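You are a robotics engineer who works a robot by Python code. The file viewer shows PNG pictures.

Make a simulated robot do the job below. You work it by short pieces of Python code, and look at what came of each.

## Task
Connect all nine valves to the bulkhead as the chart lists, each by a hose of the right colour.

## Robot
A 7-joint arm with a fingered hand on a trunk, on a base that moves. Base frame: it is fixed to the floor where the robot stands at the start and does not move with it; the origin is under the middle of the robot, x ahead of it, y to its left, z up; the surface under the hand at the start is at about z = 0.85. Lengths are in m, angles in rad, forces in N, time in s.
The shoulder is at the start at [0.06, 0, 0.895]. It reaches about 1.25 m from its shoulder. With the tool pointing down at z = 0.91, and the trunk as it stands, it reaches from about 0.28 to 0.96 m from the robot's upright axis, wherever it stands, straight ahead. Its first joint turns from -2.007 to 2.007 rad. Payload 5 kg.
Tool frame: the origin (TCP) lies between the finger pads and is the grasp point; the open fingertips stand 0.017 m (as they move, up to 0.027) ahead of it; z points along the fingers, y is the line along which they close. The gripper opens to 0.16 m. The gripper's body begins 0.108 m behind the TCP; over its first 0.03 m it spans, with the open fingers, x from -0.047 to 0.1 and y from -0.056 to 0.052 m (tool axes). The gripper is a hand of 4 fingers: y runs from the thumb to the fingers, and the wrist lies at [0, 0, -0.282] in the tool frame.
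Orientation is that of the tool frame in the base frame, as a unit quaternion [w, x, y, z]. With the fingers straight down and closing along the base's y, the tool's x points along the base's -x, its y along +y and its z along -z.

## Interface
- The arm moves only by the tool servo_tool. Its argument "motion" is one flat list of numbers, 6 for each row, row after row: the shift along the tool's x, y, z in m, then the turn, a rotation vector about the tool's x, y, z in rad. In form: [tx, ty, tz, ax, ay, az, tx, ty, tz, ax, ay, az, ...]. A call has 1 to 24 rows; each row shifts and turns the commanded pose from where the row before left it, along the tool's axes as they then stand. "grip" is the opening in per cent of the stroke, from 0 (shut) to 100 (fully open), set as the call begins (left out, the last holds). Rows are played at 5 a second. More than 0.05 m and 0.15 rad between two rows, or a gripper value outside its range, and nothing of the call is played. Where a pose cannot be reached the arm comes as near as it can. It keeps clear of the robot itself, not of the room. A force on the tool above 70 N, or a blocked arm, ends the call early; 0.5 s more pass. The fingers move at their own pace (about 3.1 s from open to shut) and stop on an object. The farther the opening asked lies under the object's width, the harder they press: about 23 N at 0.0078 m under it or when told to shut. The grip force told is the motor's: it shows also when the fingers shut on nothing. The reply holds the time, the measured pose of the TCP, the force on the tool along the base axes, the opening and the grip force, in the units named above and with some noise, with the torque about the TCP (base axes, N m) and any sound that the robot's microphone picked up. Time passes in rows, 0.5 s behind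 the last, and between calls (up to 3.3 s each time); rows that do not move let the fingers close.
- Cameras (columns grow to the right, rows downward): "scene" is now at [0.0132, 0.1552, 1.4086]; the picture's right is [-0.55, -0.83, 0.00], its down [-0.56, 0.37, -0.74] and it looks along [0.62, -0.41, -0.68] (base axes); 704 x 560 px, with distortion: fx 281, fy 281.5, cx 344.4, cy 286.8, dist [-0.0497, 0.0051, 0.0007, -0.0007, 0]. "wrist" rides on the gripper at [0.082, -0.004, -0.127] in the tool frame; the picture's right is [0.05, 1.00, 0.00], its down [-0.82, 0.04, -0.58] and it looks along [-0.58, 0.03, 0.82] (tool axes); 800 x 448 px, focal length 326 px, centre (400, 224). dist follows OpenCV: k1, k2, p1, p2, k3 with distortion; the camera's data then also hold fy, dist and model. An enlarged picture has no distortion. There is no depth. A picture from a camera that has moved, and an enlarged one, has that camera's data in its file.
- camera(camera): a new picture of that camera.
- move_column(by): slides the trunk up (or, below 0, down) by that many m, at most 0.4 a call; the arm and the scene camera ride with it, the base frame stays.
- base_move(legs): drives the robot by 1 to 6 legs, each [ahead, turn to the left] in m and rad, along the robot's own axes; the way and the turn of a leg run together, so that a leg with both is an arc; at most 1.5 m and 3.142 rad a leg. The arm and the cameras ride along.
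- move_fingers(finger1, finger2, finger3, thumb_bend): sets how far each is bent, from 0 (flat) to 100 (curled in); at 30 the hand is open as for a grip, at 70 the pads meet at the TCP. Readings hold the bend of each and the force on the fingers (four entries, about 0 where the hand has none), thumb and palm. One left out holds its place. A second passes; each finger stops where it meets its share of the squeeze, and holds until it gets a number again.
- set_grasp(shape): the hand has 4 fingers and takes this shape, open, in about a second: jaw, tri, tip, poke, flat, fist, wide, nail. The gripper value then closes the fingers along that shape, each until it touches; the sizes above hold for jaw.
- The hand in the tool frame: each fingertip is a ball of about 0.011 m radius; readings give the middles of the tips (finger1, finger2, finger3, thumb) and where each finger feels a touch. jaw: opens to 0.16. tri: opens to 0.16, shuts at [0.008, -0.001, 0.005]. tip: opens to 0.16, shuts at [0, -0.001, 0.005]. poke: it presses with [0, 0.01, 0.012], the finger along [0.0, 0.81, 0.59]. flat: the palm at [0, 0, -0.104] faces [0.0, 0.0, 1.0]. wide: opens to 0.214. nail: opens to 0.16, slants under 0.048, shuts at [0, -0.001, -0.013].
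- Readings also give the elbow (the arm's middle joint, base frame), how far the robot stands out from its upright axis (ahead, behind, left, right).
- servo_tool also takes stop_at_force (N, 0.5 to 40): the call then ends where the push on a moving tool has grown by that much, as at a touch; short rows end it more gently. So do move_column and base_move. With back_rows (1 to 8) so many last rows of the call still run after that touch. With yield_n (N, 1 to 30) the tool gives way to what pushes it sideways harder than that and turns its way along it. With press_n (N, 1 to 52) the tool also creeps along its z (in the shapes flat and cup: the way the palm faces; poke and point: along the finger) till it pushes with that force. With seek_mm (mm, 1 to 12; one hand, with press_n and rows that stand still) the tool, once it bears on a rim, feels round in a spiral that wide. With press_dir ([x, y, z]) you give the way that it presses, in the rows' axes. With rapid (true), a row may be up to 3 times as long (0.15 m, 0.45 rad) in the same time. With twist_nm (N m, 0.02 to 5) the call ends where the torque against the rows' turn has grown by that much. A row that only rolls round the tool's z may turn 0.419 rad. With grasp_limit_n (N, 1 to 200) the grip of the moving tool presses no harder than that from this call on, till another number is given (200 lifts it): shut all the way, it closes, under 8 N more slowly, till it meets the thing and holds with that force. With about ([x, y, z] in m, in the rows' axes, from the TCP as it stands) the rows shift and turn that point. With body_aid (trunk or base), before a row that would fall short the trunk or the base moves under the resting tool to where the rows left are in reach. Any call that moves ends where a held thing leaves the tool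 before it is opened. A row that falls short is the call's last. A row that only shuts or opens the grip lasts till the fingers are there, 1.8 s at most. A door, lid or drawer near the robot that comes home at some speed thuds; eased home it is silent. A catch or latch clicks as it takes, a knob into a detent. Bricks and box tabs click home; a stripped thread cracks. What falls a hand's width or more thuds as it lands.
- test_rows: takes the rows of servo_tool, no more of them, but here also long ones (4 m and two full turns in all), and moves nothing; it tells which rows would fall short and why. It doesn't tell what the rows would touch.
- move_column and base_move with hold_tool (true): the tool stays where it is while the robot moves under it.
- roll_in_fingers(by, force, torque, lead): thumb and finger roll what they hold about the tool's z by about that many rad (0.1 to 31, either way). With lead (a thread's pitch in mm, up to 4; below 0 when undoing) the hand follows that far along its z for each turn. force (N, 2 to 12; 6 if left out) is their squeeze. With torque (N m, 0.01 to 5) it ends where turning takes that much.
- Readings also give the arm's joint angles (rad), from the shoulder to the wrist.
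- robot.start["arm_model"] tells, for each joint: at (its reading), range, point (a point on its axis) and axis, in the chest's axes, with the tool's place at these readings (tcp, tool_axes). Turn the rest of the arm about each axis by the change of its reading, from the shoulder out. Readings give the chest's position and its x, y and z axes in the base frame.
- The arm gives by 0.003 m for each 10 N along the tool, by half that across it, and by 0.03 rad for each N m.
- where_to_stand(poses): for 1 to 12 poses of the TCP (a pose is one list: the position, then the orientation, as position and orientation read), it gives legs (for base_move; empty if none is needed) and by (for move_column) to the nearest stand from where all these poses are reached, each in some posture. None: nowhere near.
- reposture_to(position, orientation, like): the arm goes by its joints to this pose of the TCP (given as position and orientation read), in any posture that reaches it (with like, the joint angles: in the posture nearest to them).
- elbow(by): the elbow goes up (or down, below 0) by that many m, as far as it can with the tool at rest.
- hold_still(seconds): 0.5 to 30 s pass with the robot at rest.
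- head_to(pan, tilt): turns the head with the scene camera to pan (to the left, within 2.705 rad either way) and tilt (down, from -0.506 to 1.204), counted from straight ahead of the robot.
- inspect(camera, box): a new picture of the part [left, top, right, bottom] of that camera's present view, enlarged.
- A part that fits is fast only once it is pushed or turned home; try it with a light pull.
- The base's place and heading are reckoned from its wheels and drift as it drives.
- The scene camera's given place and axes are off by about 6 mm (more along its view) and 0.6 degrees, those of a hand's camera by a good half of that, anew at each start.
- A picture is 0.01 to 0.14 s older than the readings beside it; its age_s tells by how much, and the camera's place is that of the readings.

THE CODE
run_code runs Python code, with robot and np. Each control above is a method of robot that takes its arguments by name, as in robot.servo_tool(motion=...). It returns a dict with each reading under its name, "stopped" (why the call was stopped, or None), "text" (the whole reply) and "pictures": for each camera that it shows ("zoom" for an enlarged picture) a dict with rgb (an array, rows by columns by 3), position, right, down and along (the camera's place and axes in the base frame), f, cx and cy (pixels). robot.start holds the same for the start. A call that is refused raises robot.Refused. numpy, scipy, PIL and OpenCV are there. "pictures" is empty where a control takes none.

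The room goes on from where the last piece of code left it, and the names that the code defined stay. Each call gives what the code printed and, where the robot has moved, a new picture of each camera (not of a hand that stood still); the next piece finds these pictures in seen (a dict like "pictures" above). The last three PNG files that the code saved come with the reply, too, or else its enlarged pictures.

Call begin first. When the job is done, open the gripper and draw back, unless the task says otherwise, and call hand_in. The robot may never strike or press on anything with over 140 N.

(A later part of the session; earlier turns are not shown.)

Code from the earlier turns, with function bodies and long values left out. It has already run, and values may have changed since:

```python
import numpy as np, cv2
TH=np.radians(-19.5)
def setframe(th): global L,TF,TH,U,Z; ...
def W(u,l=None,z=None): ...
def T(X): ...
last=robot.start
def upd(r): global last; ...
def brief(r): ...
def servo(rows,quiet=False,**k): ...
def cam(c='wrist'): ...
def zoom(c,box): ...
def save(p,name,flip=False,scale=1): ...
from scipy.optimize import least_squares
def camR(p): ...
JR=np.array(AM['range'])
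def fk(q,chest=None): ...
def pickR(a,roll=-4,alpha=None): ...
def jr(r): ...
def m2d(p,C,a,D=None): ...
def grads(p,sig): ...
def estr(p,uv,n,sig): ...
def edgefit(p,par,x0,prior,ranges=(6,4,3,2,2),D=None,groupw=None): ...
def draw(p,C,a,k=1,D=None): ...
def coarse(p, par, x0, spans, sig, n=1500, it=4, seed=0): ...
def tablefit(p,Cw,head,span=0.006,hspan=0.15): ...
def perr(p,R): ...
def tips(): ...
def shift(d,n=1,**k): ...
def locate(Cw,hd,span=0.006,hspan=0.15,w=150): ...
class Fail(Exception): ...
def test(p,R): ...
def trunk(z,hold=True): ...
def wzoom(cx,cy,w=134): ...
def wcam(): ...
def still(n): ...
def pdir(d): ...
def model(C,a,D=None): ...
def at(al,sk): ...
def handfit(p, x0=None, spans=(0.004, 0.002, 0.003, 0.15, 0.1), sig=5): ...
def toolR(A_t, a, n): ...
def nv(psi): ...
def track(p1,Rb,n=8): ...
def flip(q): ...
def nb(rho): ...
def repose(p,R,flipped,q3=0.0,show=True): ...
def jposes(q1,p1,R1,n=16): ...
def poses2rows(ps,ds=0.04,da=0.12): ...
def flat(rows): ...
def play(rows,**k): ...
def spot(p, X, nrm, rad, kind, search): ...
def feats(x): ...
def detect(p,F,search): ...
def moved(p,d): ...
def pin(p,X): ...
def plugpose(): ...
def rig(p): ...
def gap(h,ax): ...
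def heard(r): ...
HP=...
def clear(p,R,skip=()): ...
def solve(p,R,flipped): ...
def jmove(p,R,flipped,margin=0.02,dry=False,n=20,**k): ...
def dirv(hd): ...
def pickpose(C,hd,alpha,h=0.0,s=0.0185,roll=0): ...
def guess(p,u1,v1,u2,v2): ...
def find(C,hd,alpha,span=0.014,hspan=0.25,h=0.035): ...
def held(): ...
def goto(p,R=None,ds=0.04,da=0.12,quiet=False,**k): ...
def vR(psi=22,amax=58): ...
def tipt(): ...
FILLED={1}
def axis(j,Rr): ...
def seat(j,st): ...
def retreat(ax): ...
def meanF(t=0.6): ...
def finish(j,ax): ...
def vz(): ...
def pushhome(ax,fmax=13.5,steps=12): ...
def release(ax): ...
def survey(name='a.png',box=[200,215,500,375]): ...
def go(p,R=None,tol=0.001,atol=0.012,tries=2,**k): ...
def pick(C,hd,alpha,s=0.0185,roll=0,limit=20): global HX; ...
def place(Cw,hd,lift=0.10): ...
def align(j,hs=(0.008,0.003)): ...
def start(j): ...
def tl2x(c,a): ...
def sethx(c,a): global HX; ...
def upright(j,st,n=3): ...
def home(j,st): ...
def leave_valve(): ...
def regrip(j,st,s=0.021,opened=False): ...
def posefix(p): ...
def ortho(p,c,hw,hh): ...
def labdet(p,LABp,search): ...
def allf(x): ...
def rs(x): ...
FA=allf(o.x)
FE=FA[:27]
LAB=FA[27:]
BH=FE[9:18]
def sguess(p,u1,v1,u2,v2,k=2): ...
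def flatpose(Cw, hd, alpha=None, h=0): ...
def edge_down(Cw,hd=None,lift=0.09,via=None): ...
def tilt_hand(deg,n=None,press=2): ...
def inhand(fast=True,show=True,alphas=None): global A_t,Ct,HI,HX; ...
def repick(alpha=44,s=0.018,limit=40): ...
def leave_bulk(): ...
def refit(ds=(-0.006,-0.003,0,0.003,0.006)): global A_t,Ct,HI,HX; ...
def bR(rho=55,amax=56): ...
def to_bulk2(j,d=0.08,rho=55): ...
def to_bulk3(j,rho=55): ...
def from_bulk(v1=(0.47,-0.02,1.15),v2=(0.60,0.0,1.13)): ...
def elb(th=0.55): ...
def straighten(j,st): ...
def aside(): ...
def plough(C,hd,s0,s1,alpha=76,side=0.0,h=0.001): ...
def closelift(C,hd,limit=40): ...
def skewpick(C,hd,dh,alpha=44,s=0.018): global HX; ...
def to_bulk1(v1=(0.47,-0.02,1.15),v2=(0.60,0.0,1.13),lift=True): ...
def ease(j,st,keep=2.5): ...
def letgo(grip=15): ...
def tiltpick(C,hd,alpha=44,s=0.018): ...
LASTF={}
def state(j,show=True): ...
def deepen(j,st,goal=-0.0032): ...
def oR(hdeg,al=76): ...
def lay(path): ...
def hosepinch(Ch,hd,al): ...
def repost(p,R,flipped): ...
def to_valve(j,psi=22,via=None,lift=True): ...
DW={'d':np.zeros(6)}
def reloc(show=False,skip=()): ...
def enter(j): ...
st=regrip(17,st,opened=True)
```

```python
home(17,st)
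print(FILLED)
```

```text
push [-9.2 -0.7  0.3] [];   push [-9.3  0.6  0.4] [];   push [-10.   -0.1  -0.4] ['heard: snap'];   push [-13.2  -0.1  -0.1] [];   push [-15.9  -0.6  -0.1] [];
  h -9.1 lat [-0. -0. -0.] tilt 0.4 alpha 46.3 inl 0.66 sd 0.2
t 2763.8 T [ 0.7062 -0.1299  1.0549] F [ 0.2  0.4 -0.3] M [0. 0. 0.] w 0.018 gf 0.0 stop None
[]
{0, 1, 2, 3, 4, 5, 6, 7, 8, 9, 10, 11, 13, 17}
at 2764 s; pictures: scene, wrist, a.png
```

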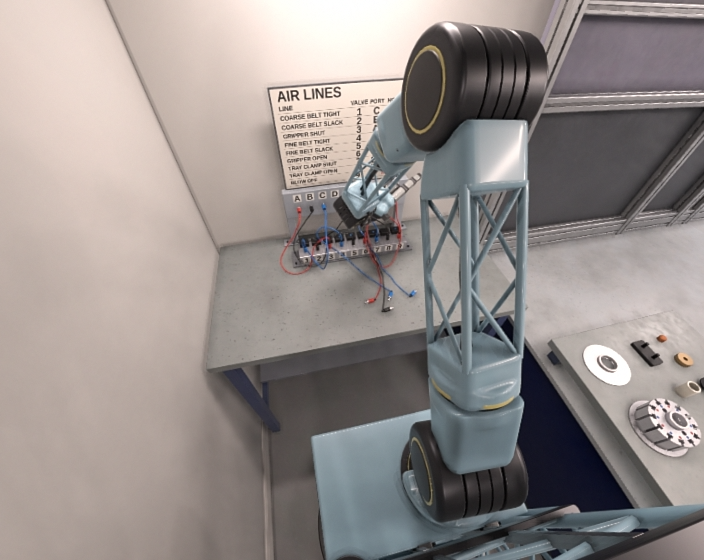

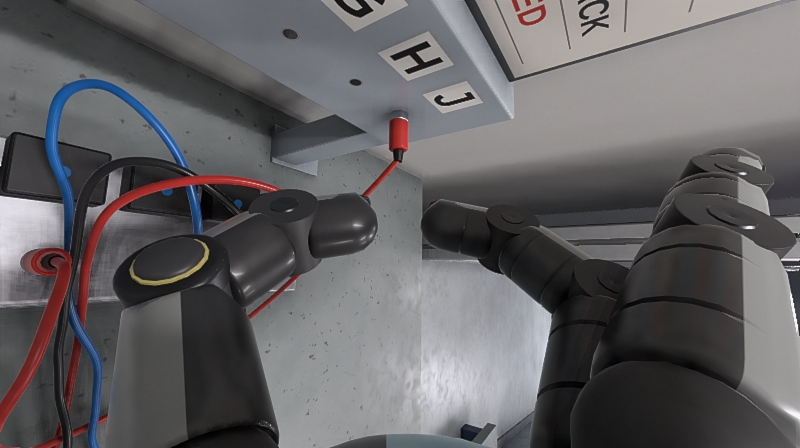

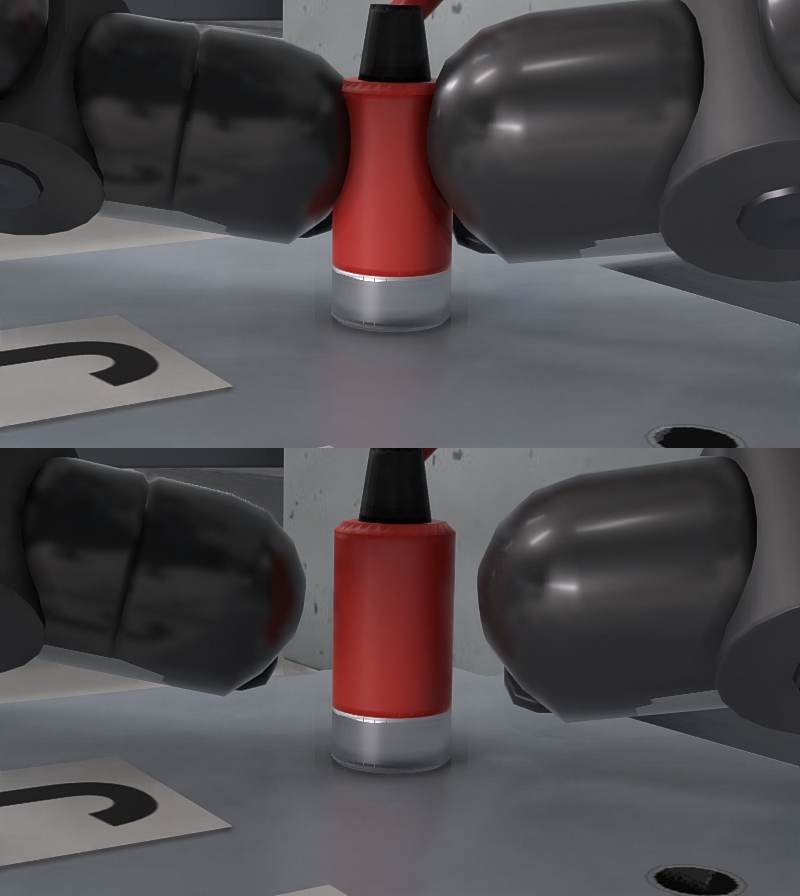

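```python
servo(still(1),grip=16)
from_bulk(v1=(0.47,-0.22,1.14),v2=(0.60,-0.20,1.13));elb();aside();sv=survey()
```

```text
t 2764.5 T [ 0.7062 -0.1301  1.0547] F [0.2 1.  0.1] M [-0.02 -0.02  0.04] w 0.0232 gf 0.0 stop None
  q [ 0.3   0.42 -0.15  1.85 -0.88  1.   -2.69] []
at 2785 s; pictures: scene, wrist, a.png
```

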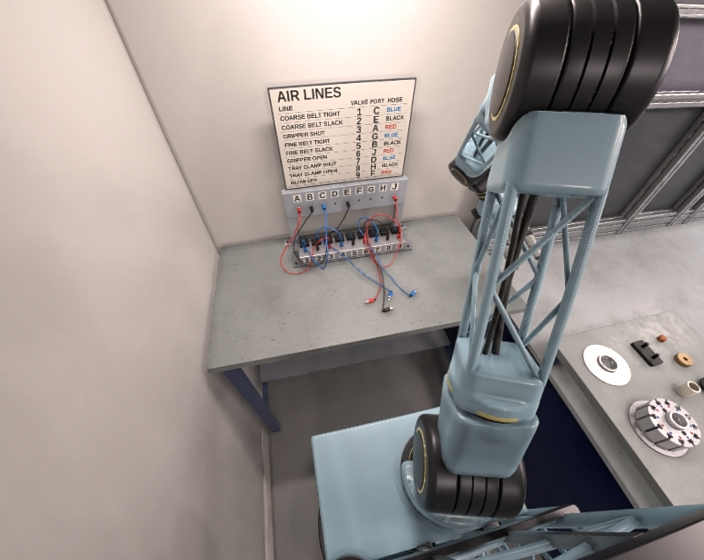

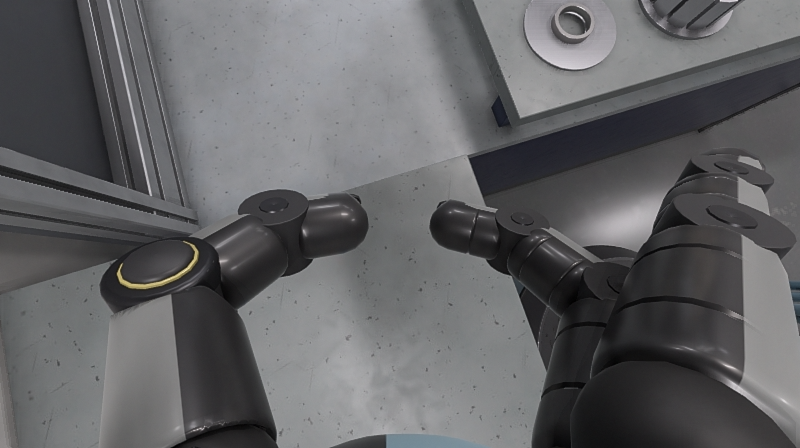

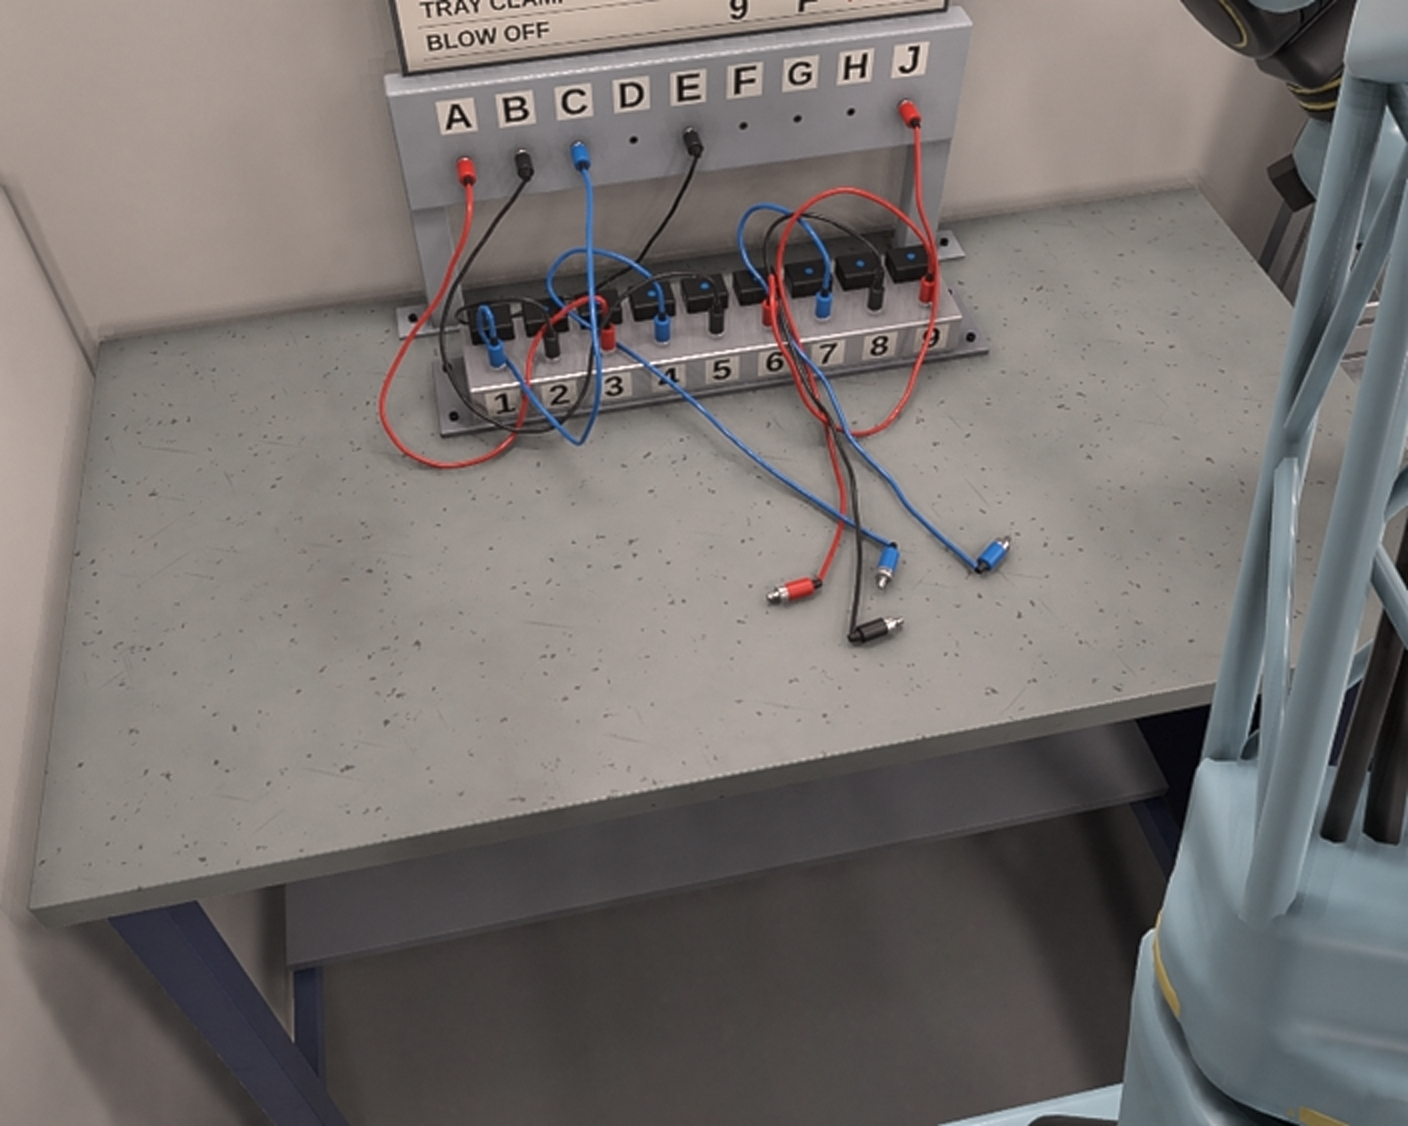

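```python
C,hd=sguess(sv,893,625,858,636)
Cb4,hb4=sguess(sv,884,579,892,548)
Cb7,hb7=sguess(sv,1004,545,982,567)
Cr9,hr9=sguess(sv,780,595,815,584)
for dh in (0,5,10,15,20):
    s=0.0185;h2=hd+np.radians(dh);C2=C-s*dirv(hd)+s*dirv(h2);p,R=pickpose(C2,h2,43,-0.002,s)
    print(dh,T(HP[7,:3]@R.T+p))
print(HP)
```

```text
guess [ 0.3915 -0.072   0.8565] -81
guess [ 0.4335 -0.0785  0.8565] 151
guess [ 0.447  -0.1777  0.8565] -54
guess [0.4343 0.0007 0.8565] 100
0 [ 0.2597 -0.052   0.8409]
5 [ 0.2601 -0.0633  0.8409]
10 [ 0.2614 -0.0744  0.8409]
15 [ 0.2637 -0.0854  0.8409]
20 [ 0.2669 -0.0962  0.8409]
[[ 0.     0.02  -0.013  0.012]
 [ 0.    -0.022 -0.013  0.013]
 [ 0.     0.046 -0.02   0.015]
 [ 0.    -0.05  -0.018  0.016]
 [ 0.    -0.068 -0.055  0.016]
 [ 0.     0.058 -0.055  0.014]
 [ 0.03   0.125 -0.015  0.011]
 [-0.03   0.125 -0.015  0.011]
 [ 0.03   0.09  -0.06   0.013]
 [-0.03   0.09  -0.06   0.013]
 [ 0.082 -0.004 -0.127  0.022]
 [-0.07   0.    -0.16   0.02 ]
 [ 0.     0.    -0.14   0.06 ]
 [ 0.     0.    -0.21   0.05 ]
 [ 0.     0.    -0.282  0.065]]
at 2785 s; pictures: none, as the robot has not moved
```

```python
r=jmove(*pickpose(C,hd,43,0.12),False,margin=0.04);jr(r);elb()
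C,hd=find(C,hd,43,0.016,0.3)
print(tips())
```

```text
q [-0.22  0.34  0.1   2.33 -1.07  1.01 -2.13] []
found [ 0.3953 -0.0631  0.8568] -79.1 0.78
[[ 0.2698 -0.0934  0.9217]
 [ 0.3642 -0.0587  0.8986]
 [ 0.2592 -0.0515  0.8801]
 [ 0.4119 -0.0496  0.8998]]
at 2792 s; pictures: scene, wrist, a.png
```

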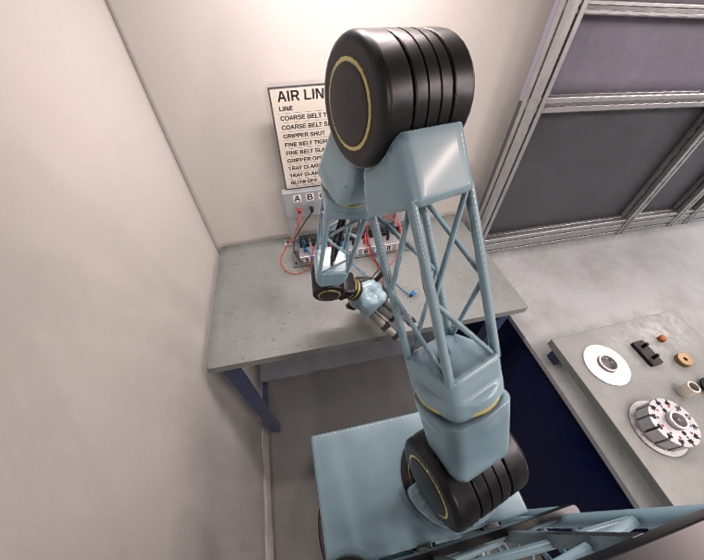

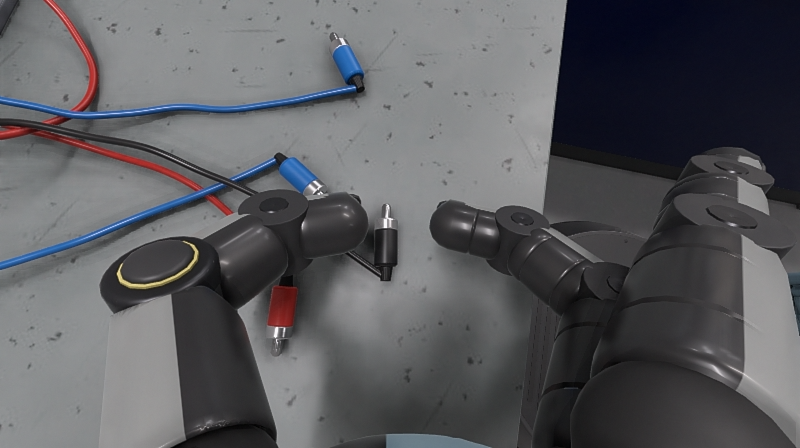

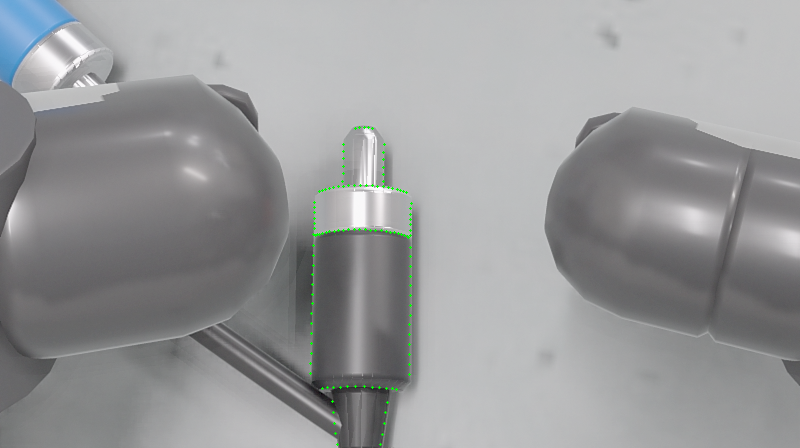

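```python
tiltpick(C,hd,42,0.017)
```

```text
skew 0
touch: tips z [0.8879 0.8644 0.8453 0.8659] [0.1, 0.1, 0.0, 0.1, 0.2, 0.0]
[12.0, 74.0, 18.0, 59.0] [[0.0304, 0.1109, -0.0033], [-0.0003, 0.012, -0.0127], [-0.0297, 0.1047, -0.0013], [-0.0006, -0.0162, -0.0135]] 0.0043 [0.0, 4.8, 0.1, 0.0, 3.9, 0.1] 5.2
[5.0, 74.0, 3.0, 59.0] [[0.0297, 0.1207, -0.0113], [0.0004, 0.0114, -0.011], [-0.0303, 0.1245, -0.0141], [0.0004, -0.0173, -0.0124]] 0.1257 [0.0, 9.1, 0.0, 0.1, 9.0, 0.1] 8.9
hand [-3.61 -2.86  8.39] [41.3 -1.7] 0.5
at 2805 s; pictures: scene, wrist, b.png
```

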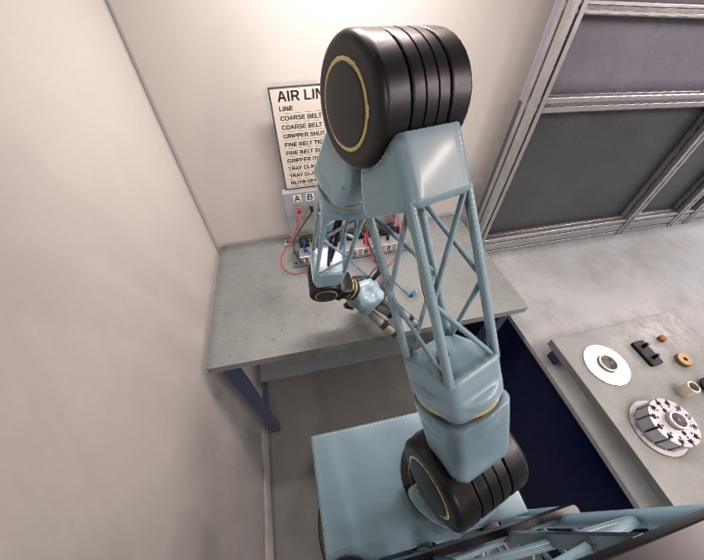

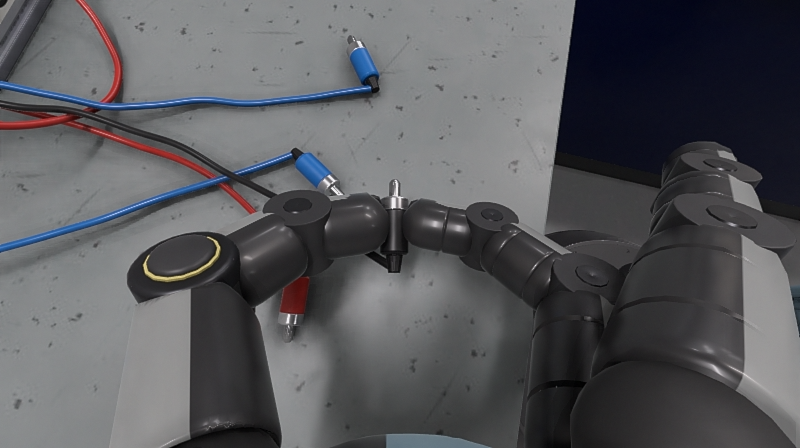

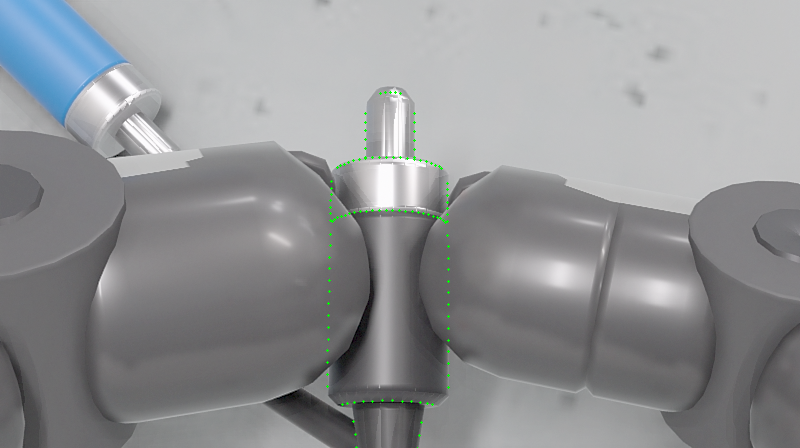

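```python
to_bulk1(v1=(0.47,-0.18,1.14),v2=(0.60,-0.16,1.13))
save(zoom('scene',[280,170,460,330]),'b.png')
```

```text
hand [-3.22 -2.9   8.87] [46.5 -1.2] 0.65
at 2828 s; pictures: scene, wrist, b.png
```

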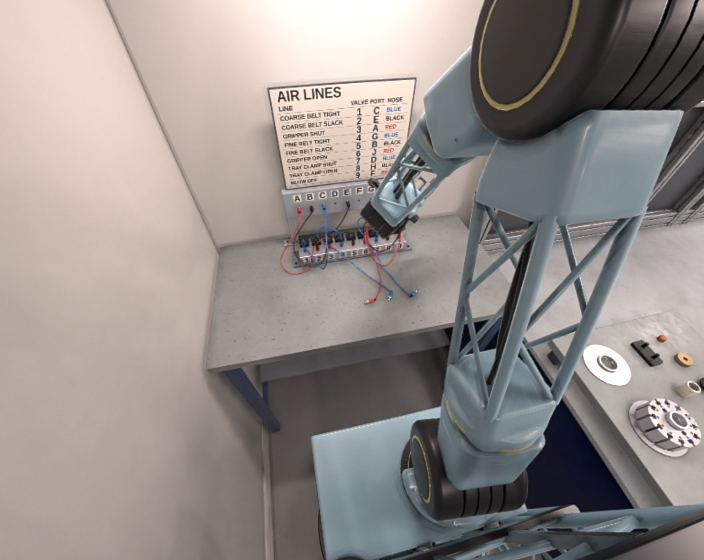

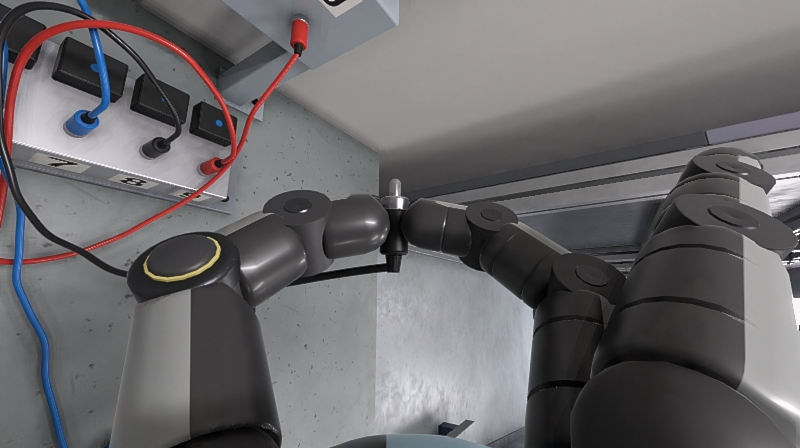

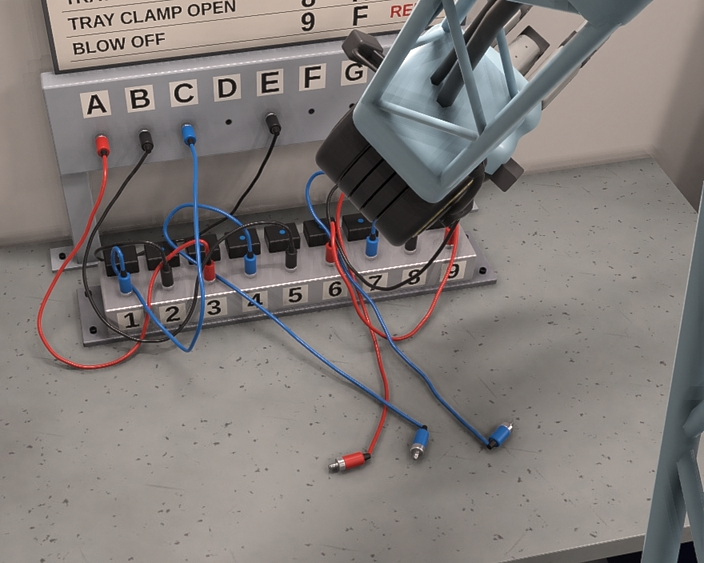

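```python
def to_bulk4(j,rho=55,d=0.03):
    inhand();Rb=bR(rho)
    r=go(BH[j-9]+0.003*L-d*U-Rb@tipt(),Rb,tol=0.002,atol=0.02,stop_at_force=5);brief(r)
    F,Rr,p=reloc(True,FILLED);LASTF[j]=(F,Rr);inhand();Rb=bR(rho)
    r=go(F[j]-0.014*U-Rb@tipt(),Rb,tol=0.002,atol=0.02,stop_at_force=5);brief(r)
    F,Rr,p=reloc(True,FILLED);LASTF[j]=(F,Rr)
    return state(j)
to_bulk2(16)
st=to_bulk4(16)
save(wzoom(397,195,200),'a.png',True)
```

```text
clear (0.0, 'panel', 3)
  q [ 0.05  0.54  0.12  2.04  1.08 -0.86 -0.11] []
hand [-3.22 -2.9   9.  ] [46.5 -1.1] 0.59
t 2837.8 T [ 0.7382 -0.1369  1.0225] F [-0.5 -0.7 -0.5] M [-0.01 -0.01  0.06] w 0.1275 gf 8.8 stop None
reloc [15, 16, 43] rms 0.04 d [-0.1 -2.7 -0.3] [0.05 0.08 0.39] sd [0.67 0.39 0.78]
hand [-3.46 -2.87  8.95] [43.5 -1. ] 0.46
t 2839.6 T [ 0.7554 -0.1361  1.0209] F [-0.2  0.2 -0.8] M [ 0.    0.02 -0.04] w 0.1275 gf 8.9 stop None
reloc [14, 15, 16, 26, 42, 43] rms 0.06 d [ 0.  -3.9  0.9] [0.13 0.19 0.32] sd [0.19 0.15 0.21]
  h 13.2 lat [-0.  -1.2 -0.7] tilt 3.0 alpha 46.6 inl 0.59 sd 0.2
at 2841 s; pictures: scene, wrist, a.png
```

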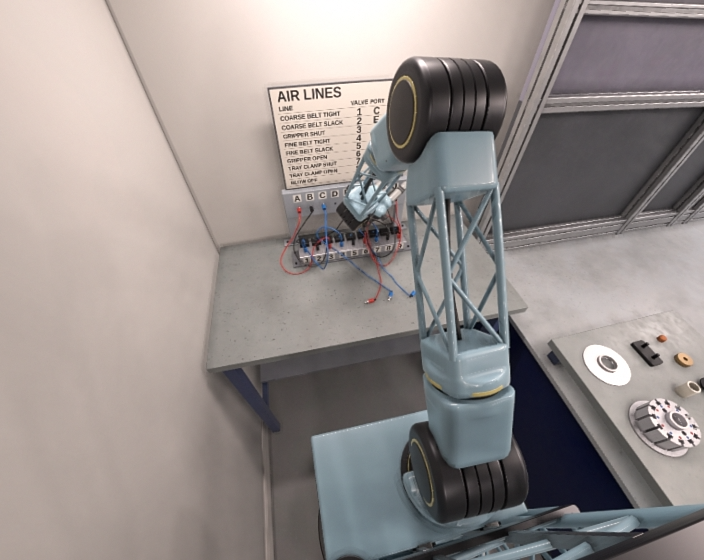

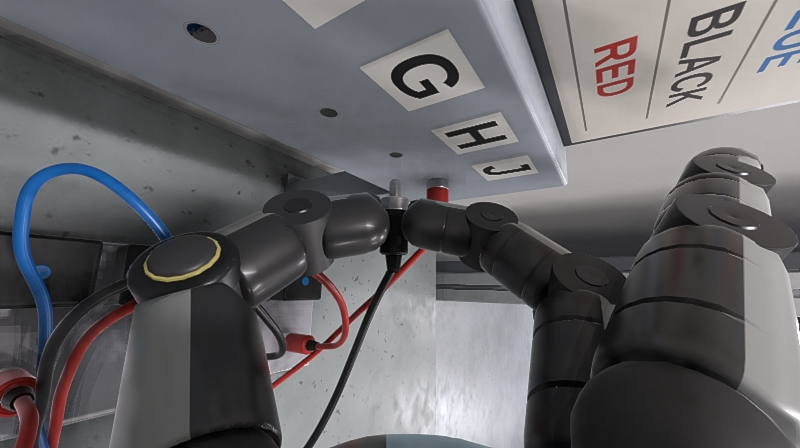

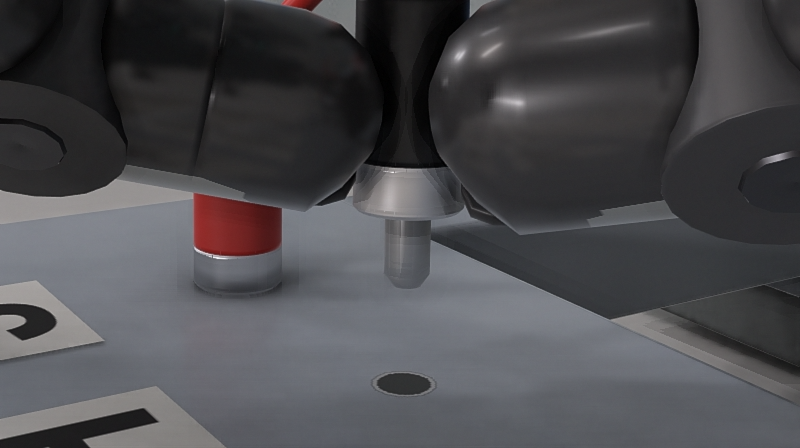

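```python
inhand()
Rb=bR();F,Rr=LASTF[16]
r=go(F[16]-0.012*U-Rb@tipt(),Rb,tol=0.002,atol=0.02,stop_at_force=5)
st=align(16)
st=enter(16)
st=deepen(16,st)
print(last['finger forces'],last.get('touch'))
save(wzoom(397,195,170),'a.png',True)
```

```text
hand [-3.15 -2.89  9.31] [46.8 -1.2] 0.59
  h 11.5 lat [ 0.  -0.5  0.3] tilt 0.8 alpha 46.7 inl 0.59 sd 0.2
  h 9.2 lat [-0.  -0.2 -0.4] tilt 0.6 alpha 46.7 inl 0.64 sd 0.2
  h 2.4 lat [-0.   0.6  0.2] tilt 0.6 alpha 46.9 inl 0.59 sd 0.2
  h 2.4 lat [-0.   0.5  0.1] tilt 0.6 alpha 46.9 inl 0.61 sd 0.2
  h -1.7 lat [-0.   0.5  0.1] tilt 1.0 alpha 46.1 inl 0.58 sd 0.2
[-0.5 -1.2 -0.7]
  h -1.7 lat [0.  0.8 0.5] tilt 1.6 alpha 45.2 inl 0.55 sd 0.2
   F [-3.5  0.5 -1.2] slip 0.1
  h -2.5 lat [0.  0.6 0.4] tilt 0.5 alpha 46.5 inl 0.58 sd 0.2
   F [-4.6  0.3 -0.2] slip -0.0
  h -3.6 lat [0.  0.5 0.4] tilt 1.3 alpha 45.5 inl 0.56 sd 0.2
   F [-2.8  1.   0.4] slip 1.4
[0.0, 10.3, 0.1, 0.0, 10.4, 0.1] [None, [-0.0034, 0.0041, -0.0023], None, [-0.0032, -0.0084, -0.0018]]
at 2853 s; pictures: scene, wrist, a.png
```

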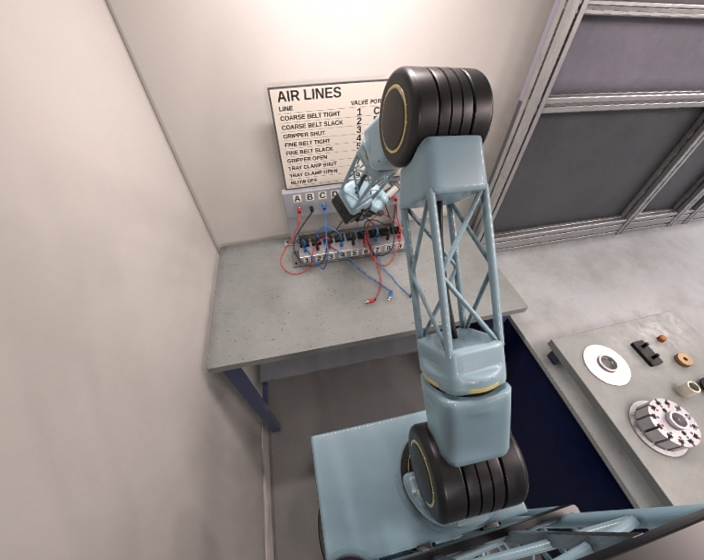

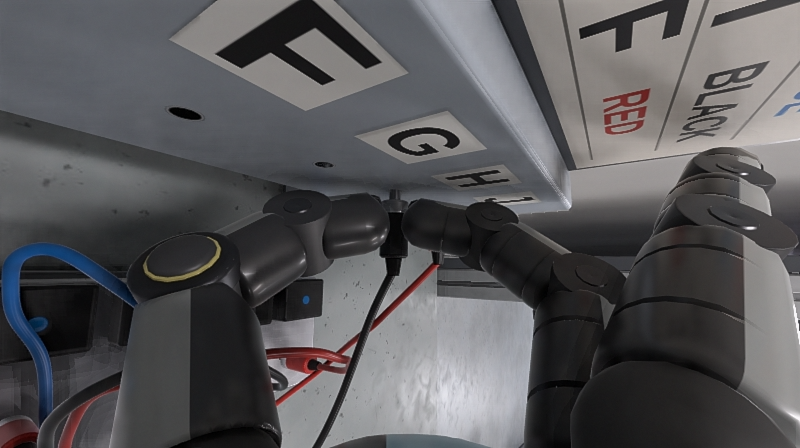

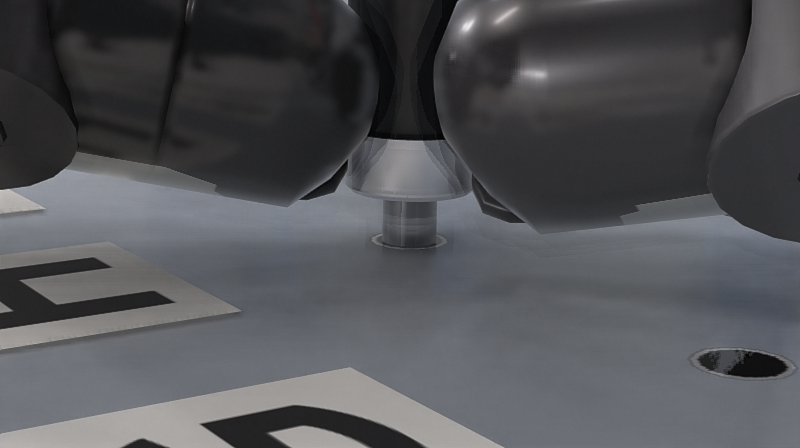

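```python
st=ease(16,st)
st=regrip(16,st,opened=True)
save(wzoom(397,205,200),'a.png',True)
```

```text
h -3.7 lat [0.  0.4 0.3] tilt 1.1 alpha 46.3 inl 0.85 sd 0.2
  h -3.7 lat [0.  0.3 0.2] tilt 1.1 alpha 46.4 inl 0.83 sd 0.2
  h -3.5 lat [0.  0.  0.1] tilt 1.5 alpha 45.7 inl 0.80 sd 0.2
   [0.1, 21.4, 0.1, 0.1, 21.3, 0.0] [None, [-0.0001, 0.0063, -0.0119], None, [0.0004, -0.0069, -0.0132]] [-5.2 -0.2  0.5]
  h -3.3 lat [-0.  -0.2 -0.2] tilt 3.3 alpha 43.4 inl 0.66 sd 0.2
at 2864 s; pictures: scene, wrist, b.png, a.png
```

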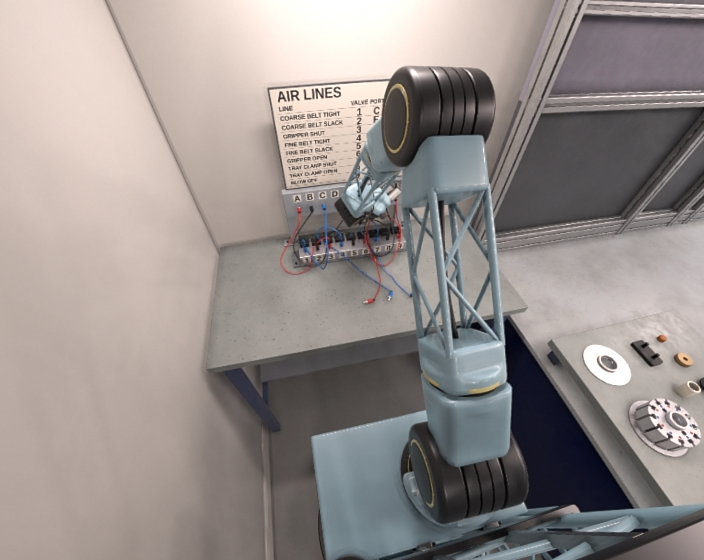

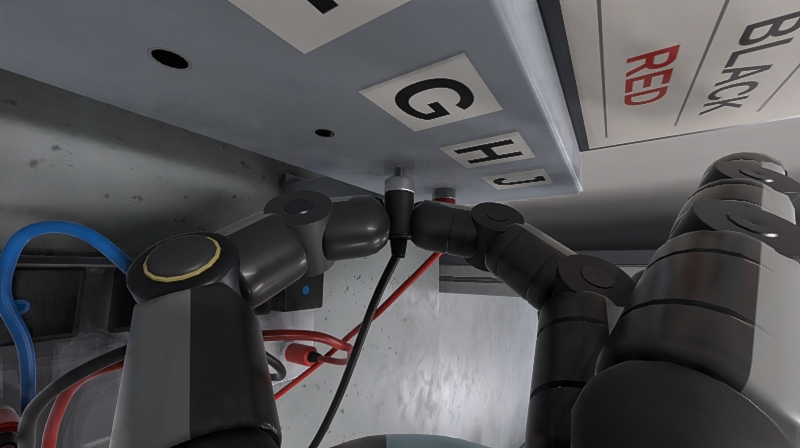

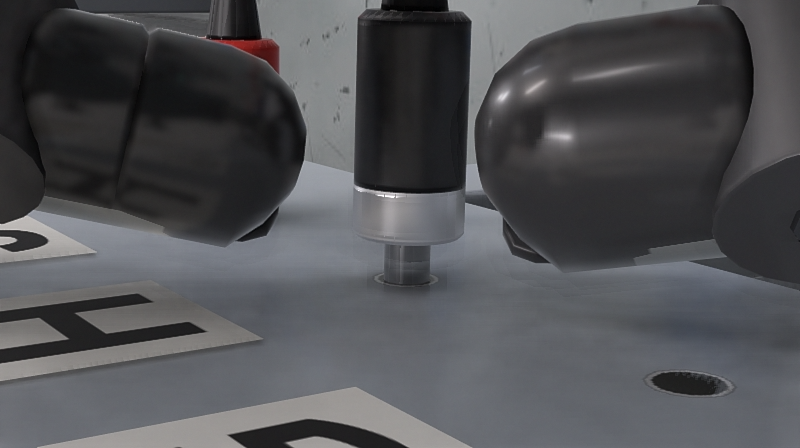

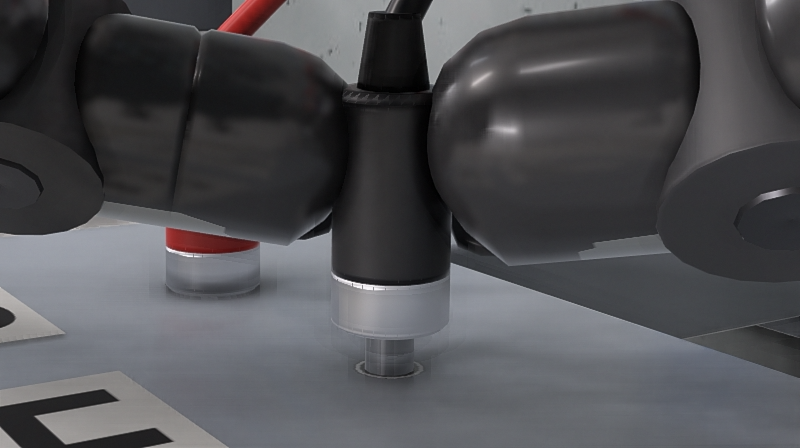

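```python
home(16,st)
print(FILLED)
```

```text
h -3.4 lat [-0.   0.  -0.1] tilt 1.9 alpha 44.7 inl 0.66 sd 0.2
   F [-5.2  1.2  0.1] []
   push [-9.4 -0.4 -0.5] [];   push [-8.4  1.1 -0.2] [];   push [-10.    0.9   0.7] ['heard: snap'];   push [-16.6   0.9  -0.2] [];
  h -9.1 lat [-0.   0.  -0.1] tilt 0.2 alpha 46.4 inl 0.68 sd 0.1
t 2877.8 T [ 0.7078 -0.0871  1.0542] F [0.7 0.9 0.2] M [-0.01 -0.01  0.02] w 0.0179 gf 0.0 stop None
[]
{0, 1, 2, 3, 4, 5, 6, 7, 8, 9, 10, 11, 13, 16, 17}
at 2878 s; pictures: scene, wrist, a.png
```

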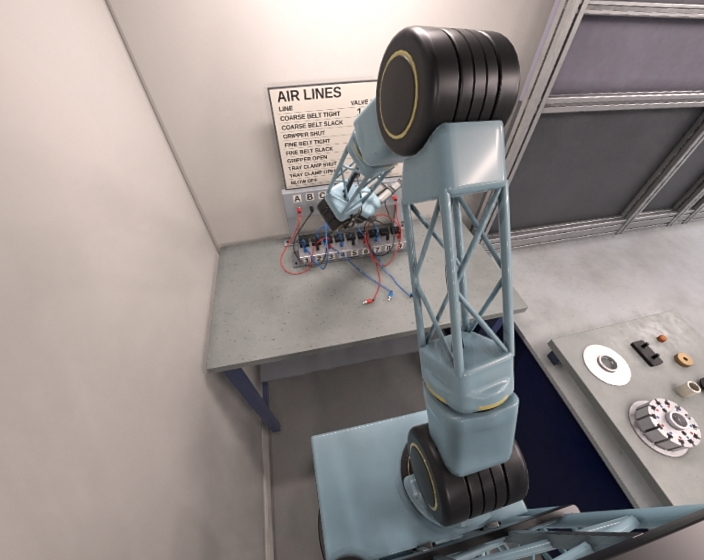

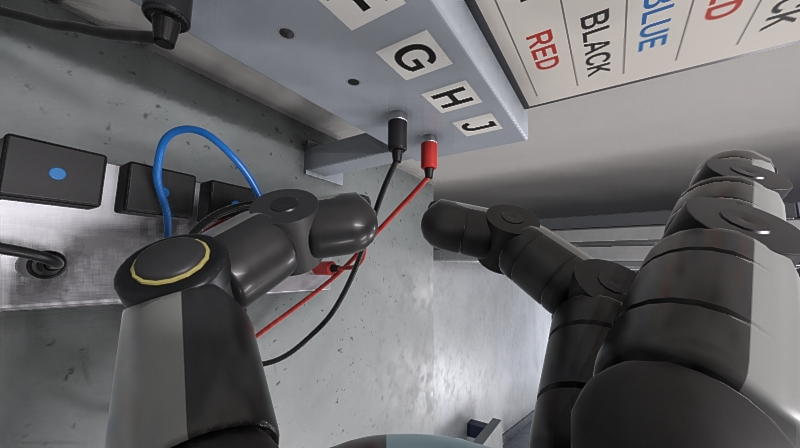

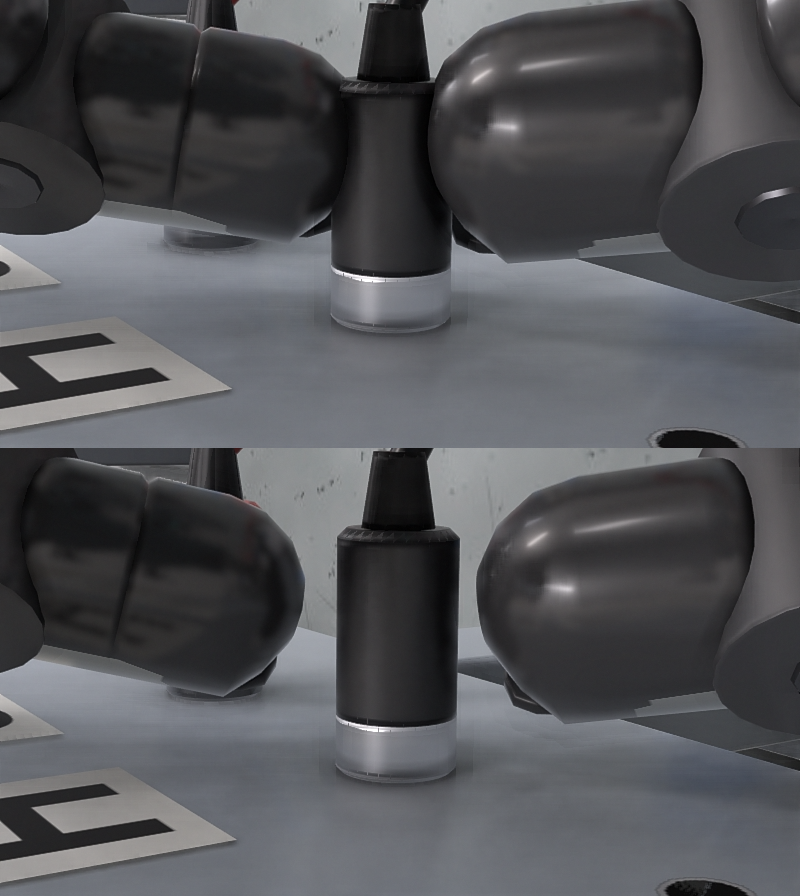

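```python
servo(still(1),grip=16)
from_bulk(v1=(0.47,-0.18,1.14),v2=(0.60,-0.16,1.13));elb();aside();sv=survey()
```

```text
t 2878.6 T [ 0.7081 -0.0867  1.054 ] F [-0.6 -0.2 -0.7] M [ 0.01 -0.04 -0.01] w 0.0235 gf 0.2 stop None
  q [ 0.3   0.42 -0.16  1.85 -0.87  1.   -2.7 ] []
at 2900 s; pictures: scene, wrist, a.png
```

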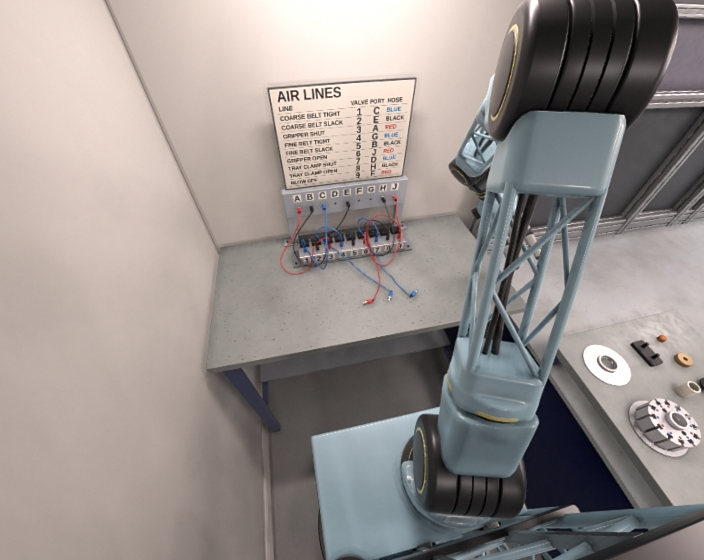

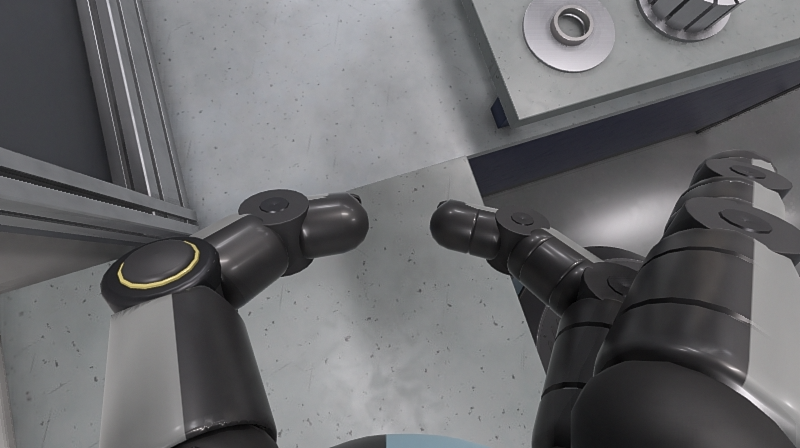

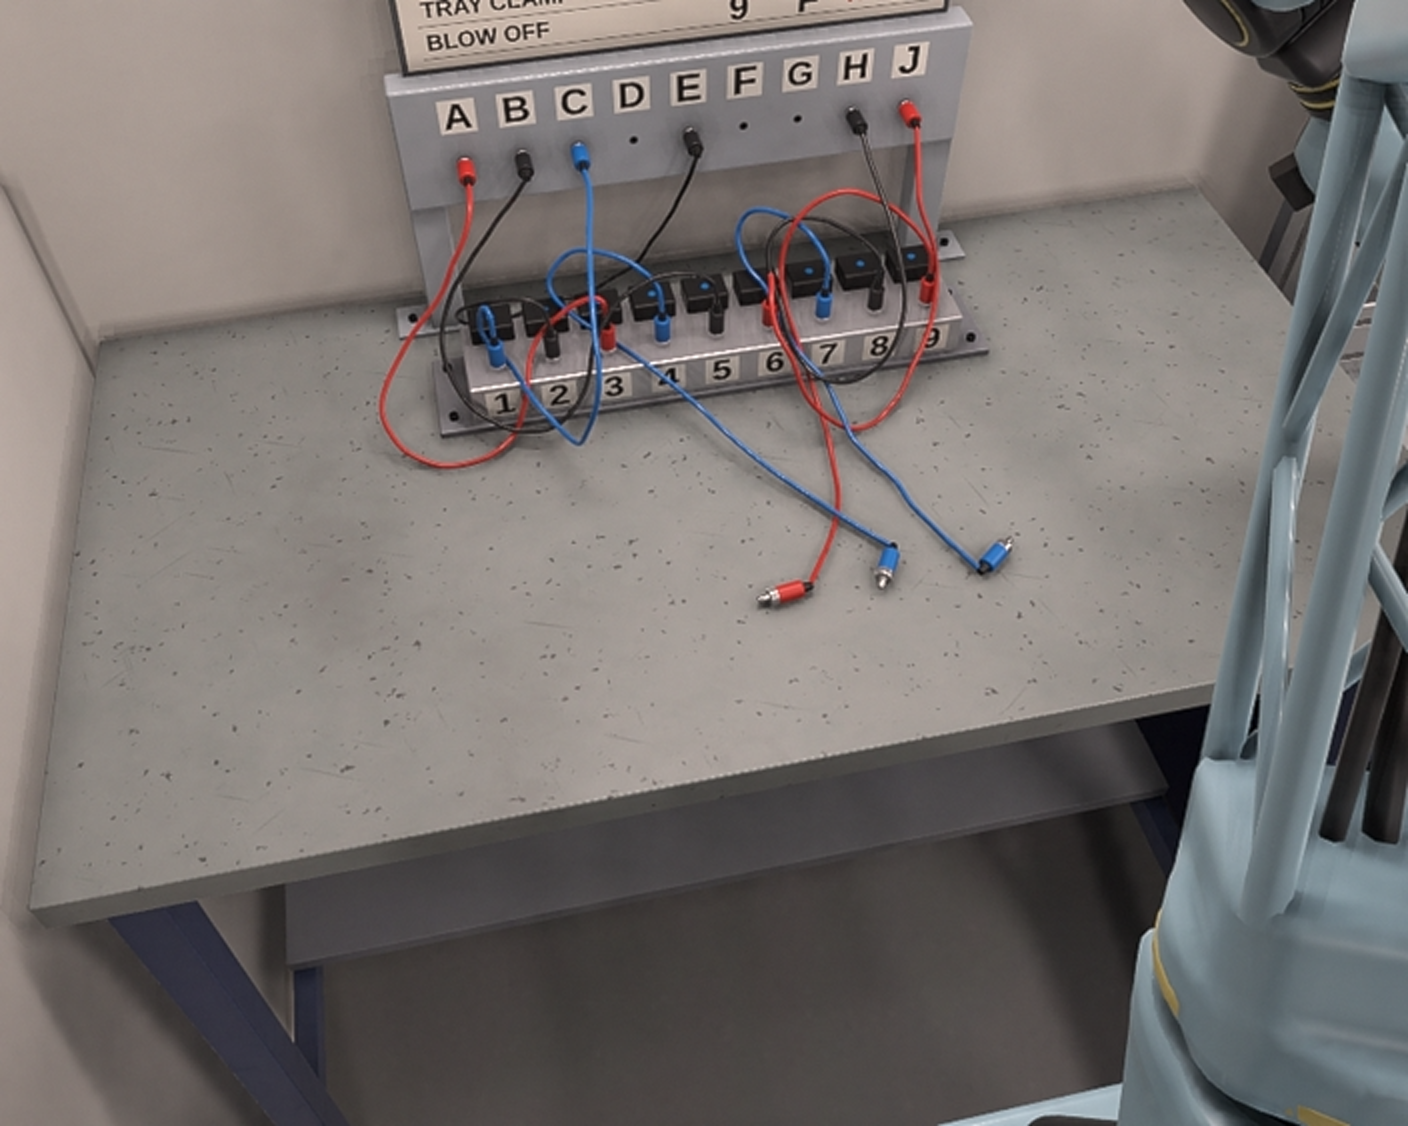

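```python
C,hd=sguess(sv,884,579,892,548)
Cb7,hb7=sguess(sv,1006,547,984,569)
Cr9,hr9=sguess(sv,771,598,806,587)
print(JR)
for h in range(-240,130,30):
    out=[]
    for fl in (False,True):
        try:
            q=solve(*pickpose(W(0.42,-0.08,0.8565),TH+np.radians(h),76,0.03),fl)
            out.append(q[4:].round(2))
        except Exception as e: out.append(str(e)[:30])
    print(h,out)
```

```text
guess [ 0.4337 -0.0789  0.8565] 151
guess [ 0.4451 -0.1788  0.8565] -54
guess [0.4332 0.0076 0.8565] 100
[[-1.9548  1.9548]
 [-0.3142  2.7053]
 [-2.5656  2.5656]
 [ 0.0349  2.5656]
 [-2.8623  2.8623]
 [-2.0071  2.0071]
 [-3.002   3.002 ]]
-240 [array([ 0.25,  0.77, -0.99]), array([-2.89, -0.77,  2.15])]
-210 [array([ 0.1 ,  0.84, -1.33]), array([-3.04, -0.84,  1.81])]
-180 [array([-0.04,  0.85, -1.67]), array([ 3.1 , -0.85,  1.47])]
-150 [array([-0.19,  0.8 , -2.01]), array([ 2.95, -0.8 ,  1.13])]
-120 [array([-0.34,  0.69, -2.35]), array([ 2.81, -0.69,  0.79])]
-90 [array([-0.48,  0.55, -2.71]), array([ 2.66, -0.55,  0.43])]
-60 [array([-0.59,  0.38, -3.13]), array([ 2.55, -0.38,  0.01])]
-30 [array([-0.49,  0.22,  2.47]), array([ 2.65, -0.22, -0.67])]
0 [array([0.27, 0.18, 1.12]), array([-2.88, -0.18, -2.02])]
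30 [array([0.6 , 0.32, 0.21]), array([-2.55, -0.32, -2.93])]
60 [array([ 0.53,  0.49, -0.27]), array([-2.61, -0.49,  2.87])]
90 [array([ 0.39,  0.64, -0.64]), array([-2.75, -0.64,  2.5 ])]
120 [array([ 0.25,  0.77, -0.99]), array([-2.89, -0.77,  2.15])]
at 2900 s; pictures: none, as the robot has not moved
```

```python
r=jmove(*pickpose(C,hd,76,0.12),False,margin=0.04);jr(r);elb()
C,hd=find(C,hd,76,0.016,0.35)
```

```text
q [ 0.12  0.41 -0.09  1.95  0.13  1.02 -1.37] []
found [ 0.4334 -0.0713  0.8601] 149.0 0.89
at 2907 s; pictures: scene, wrist, a.png
```

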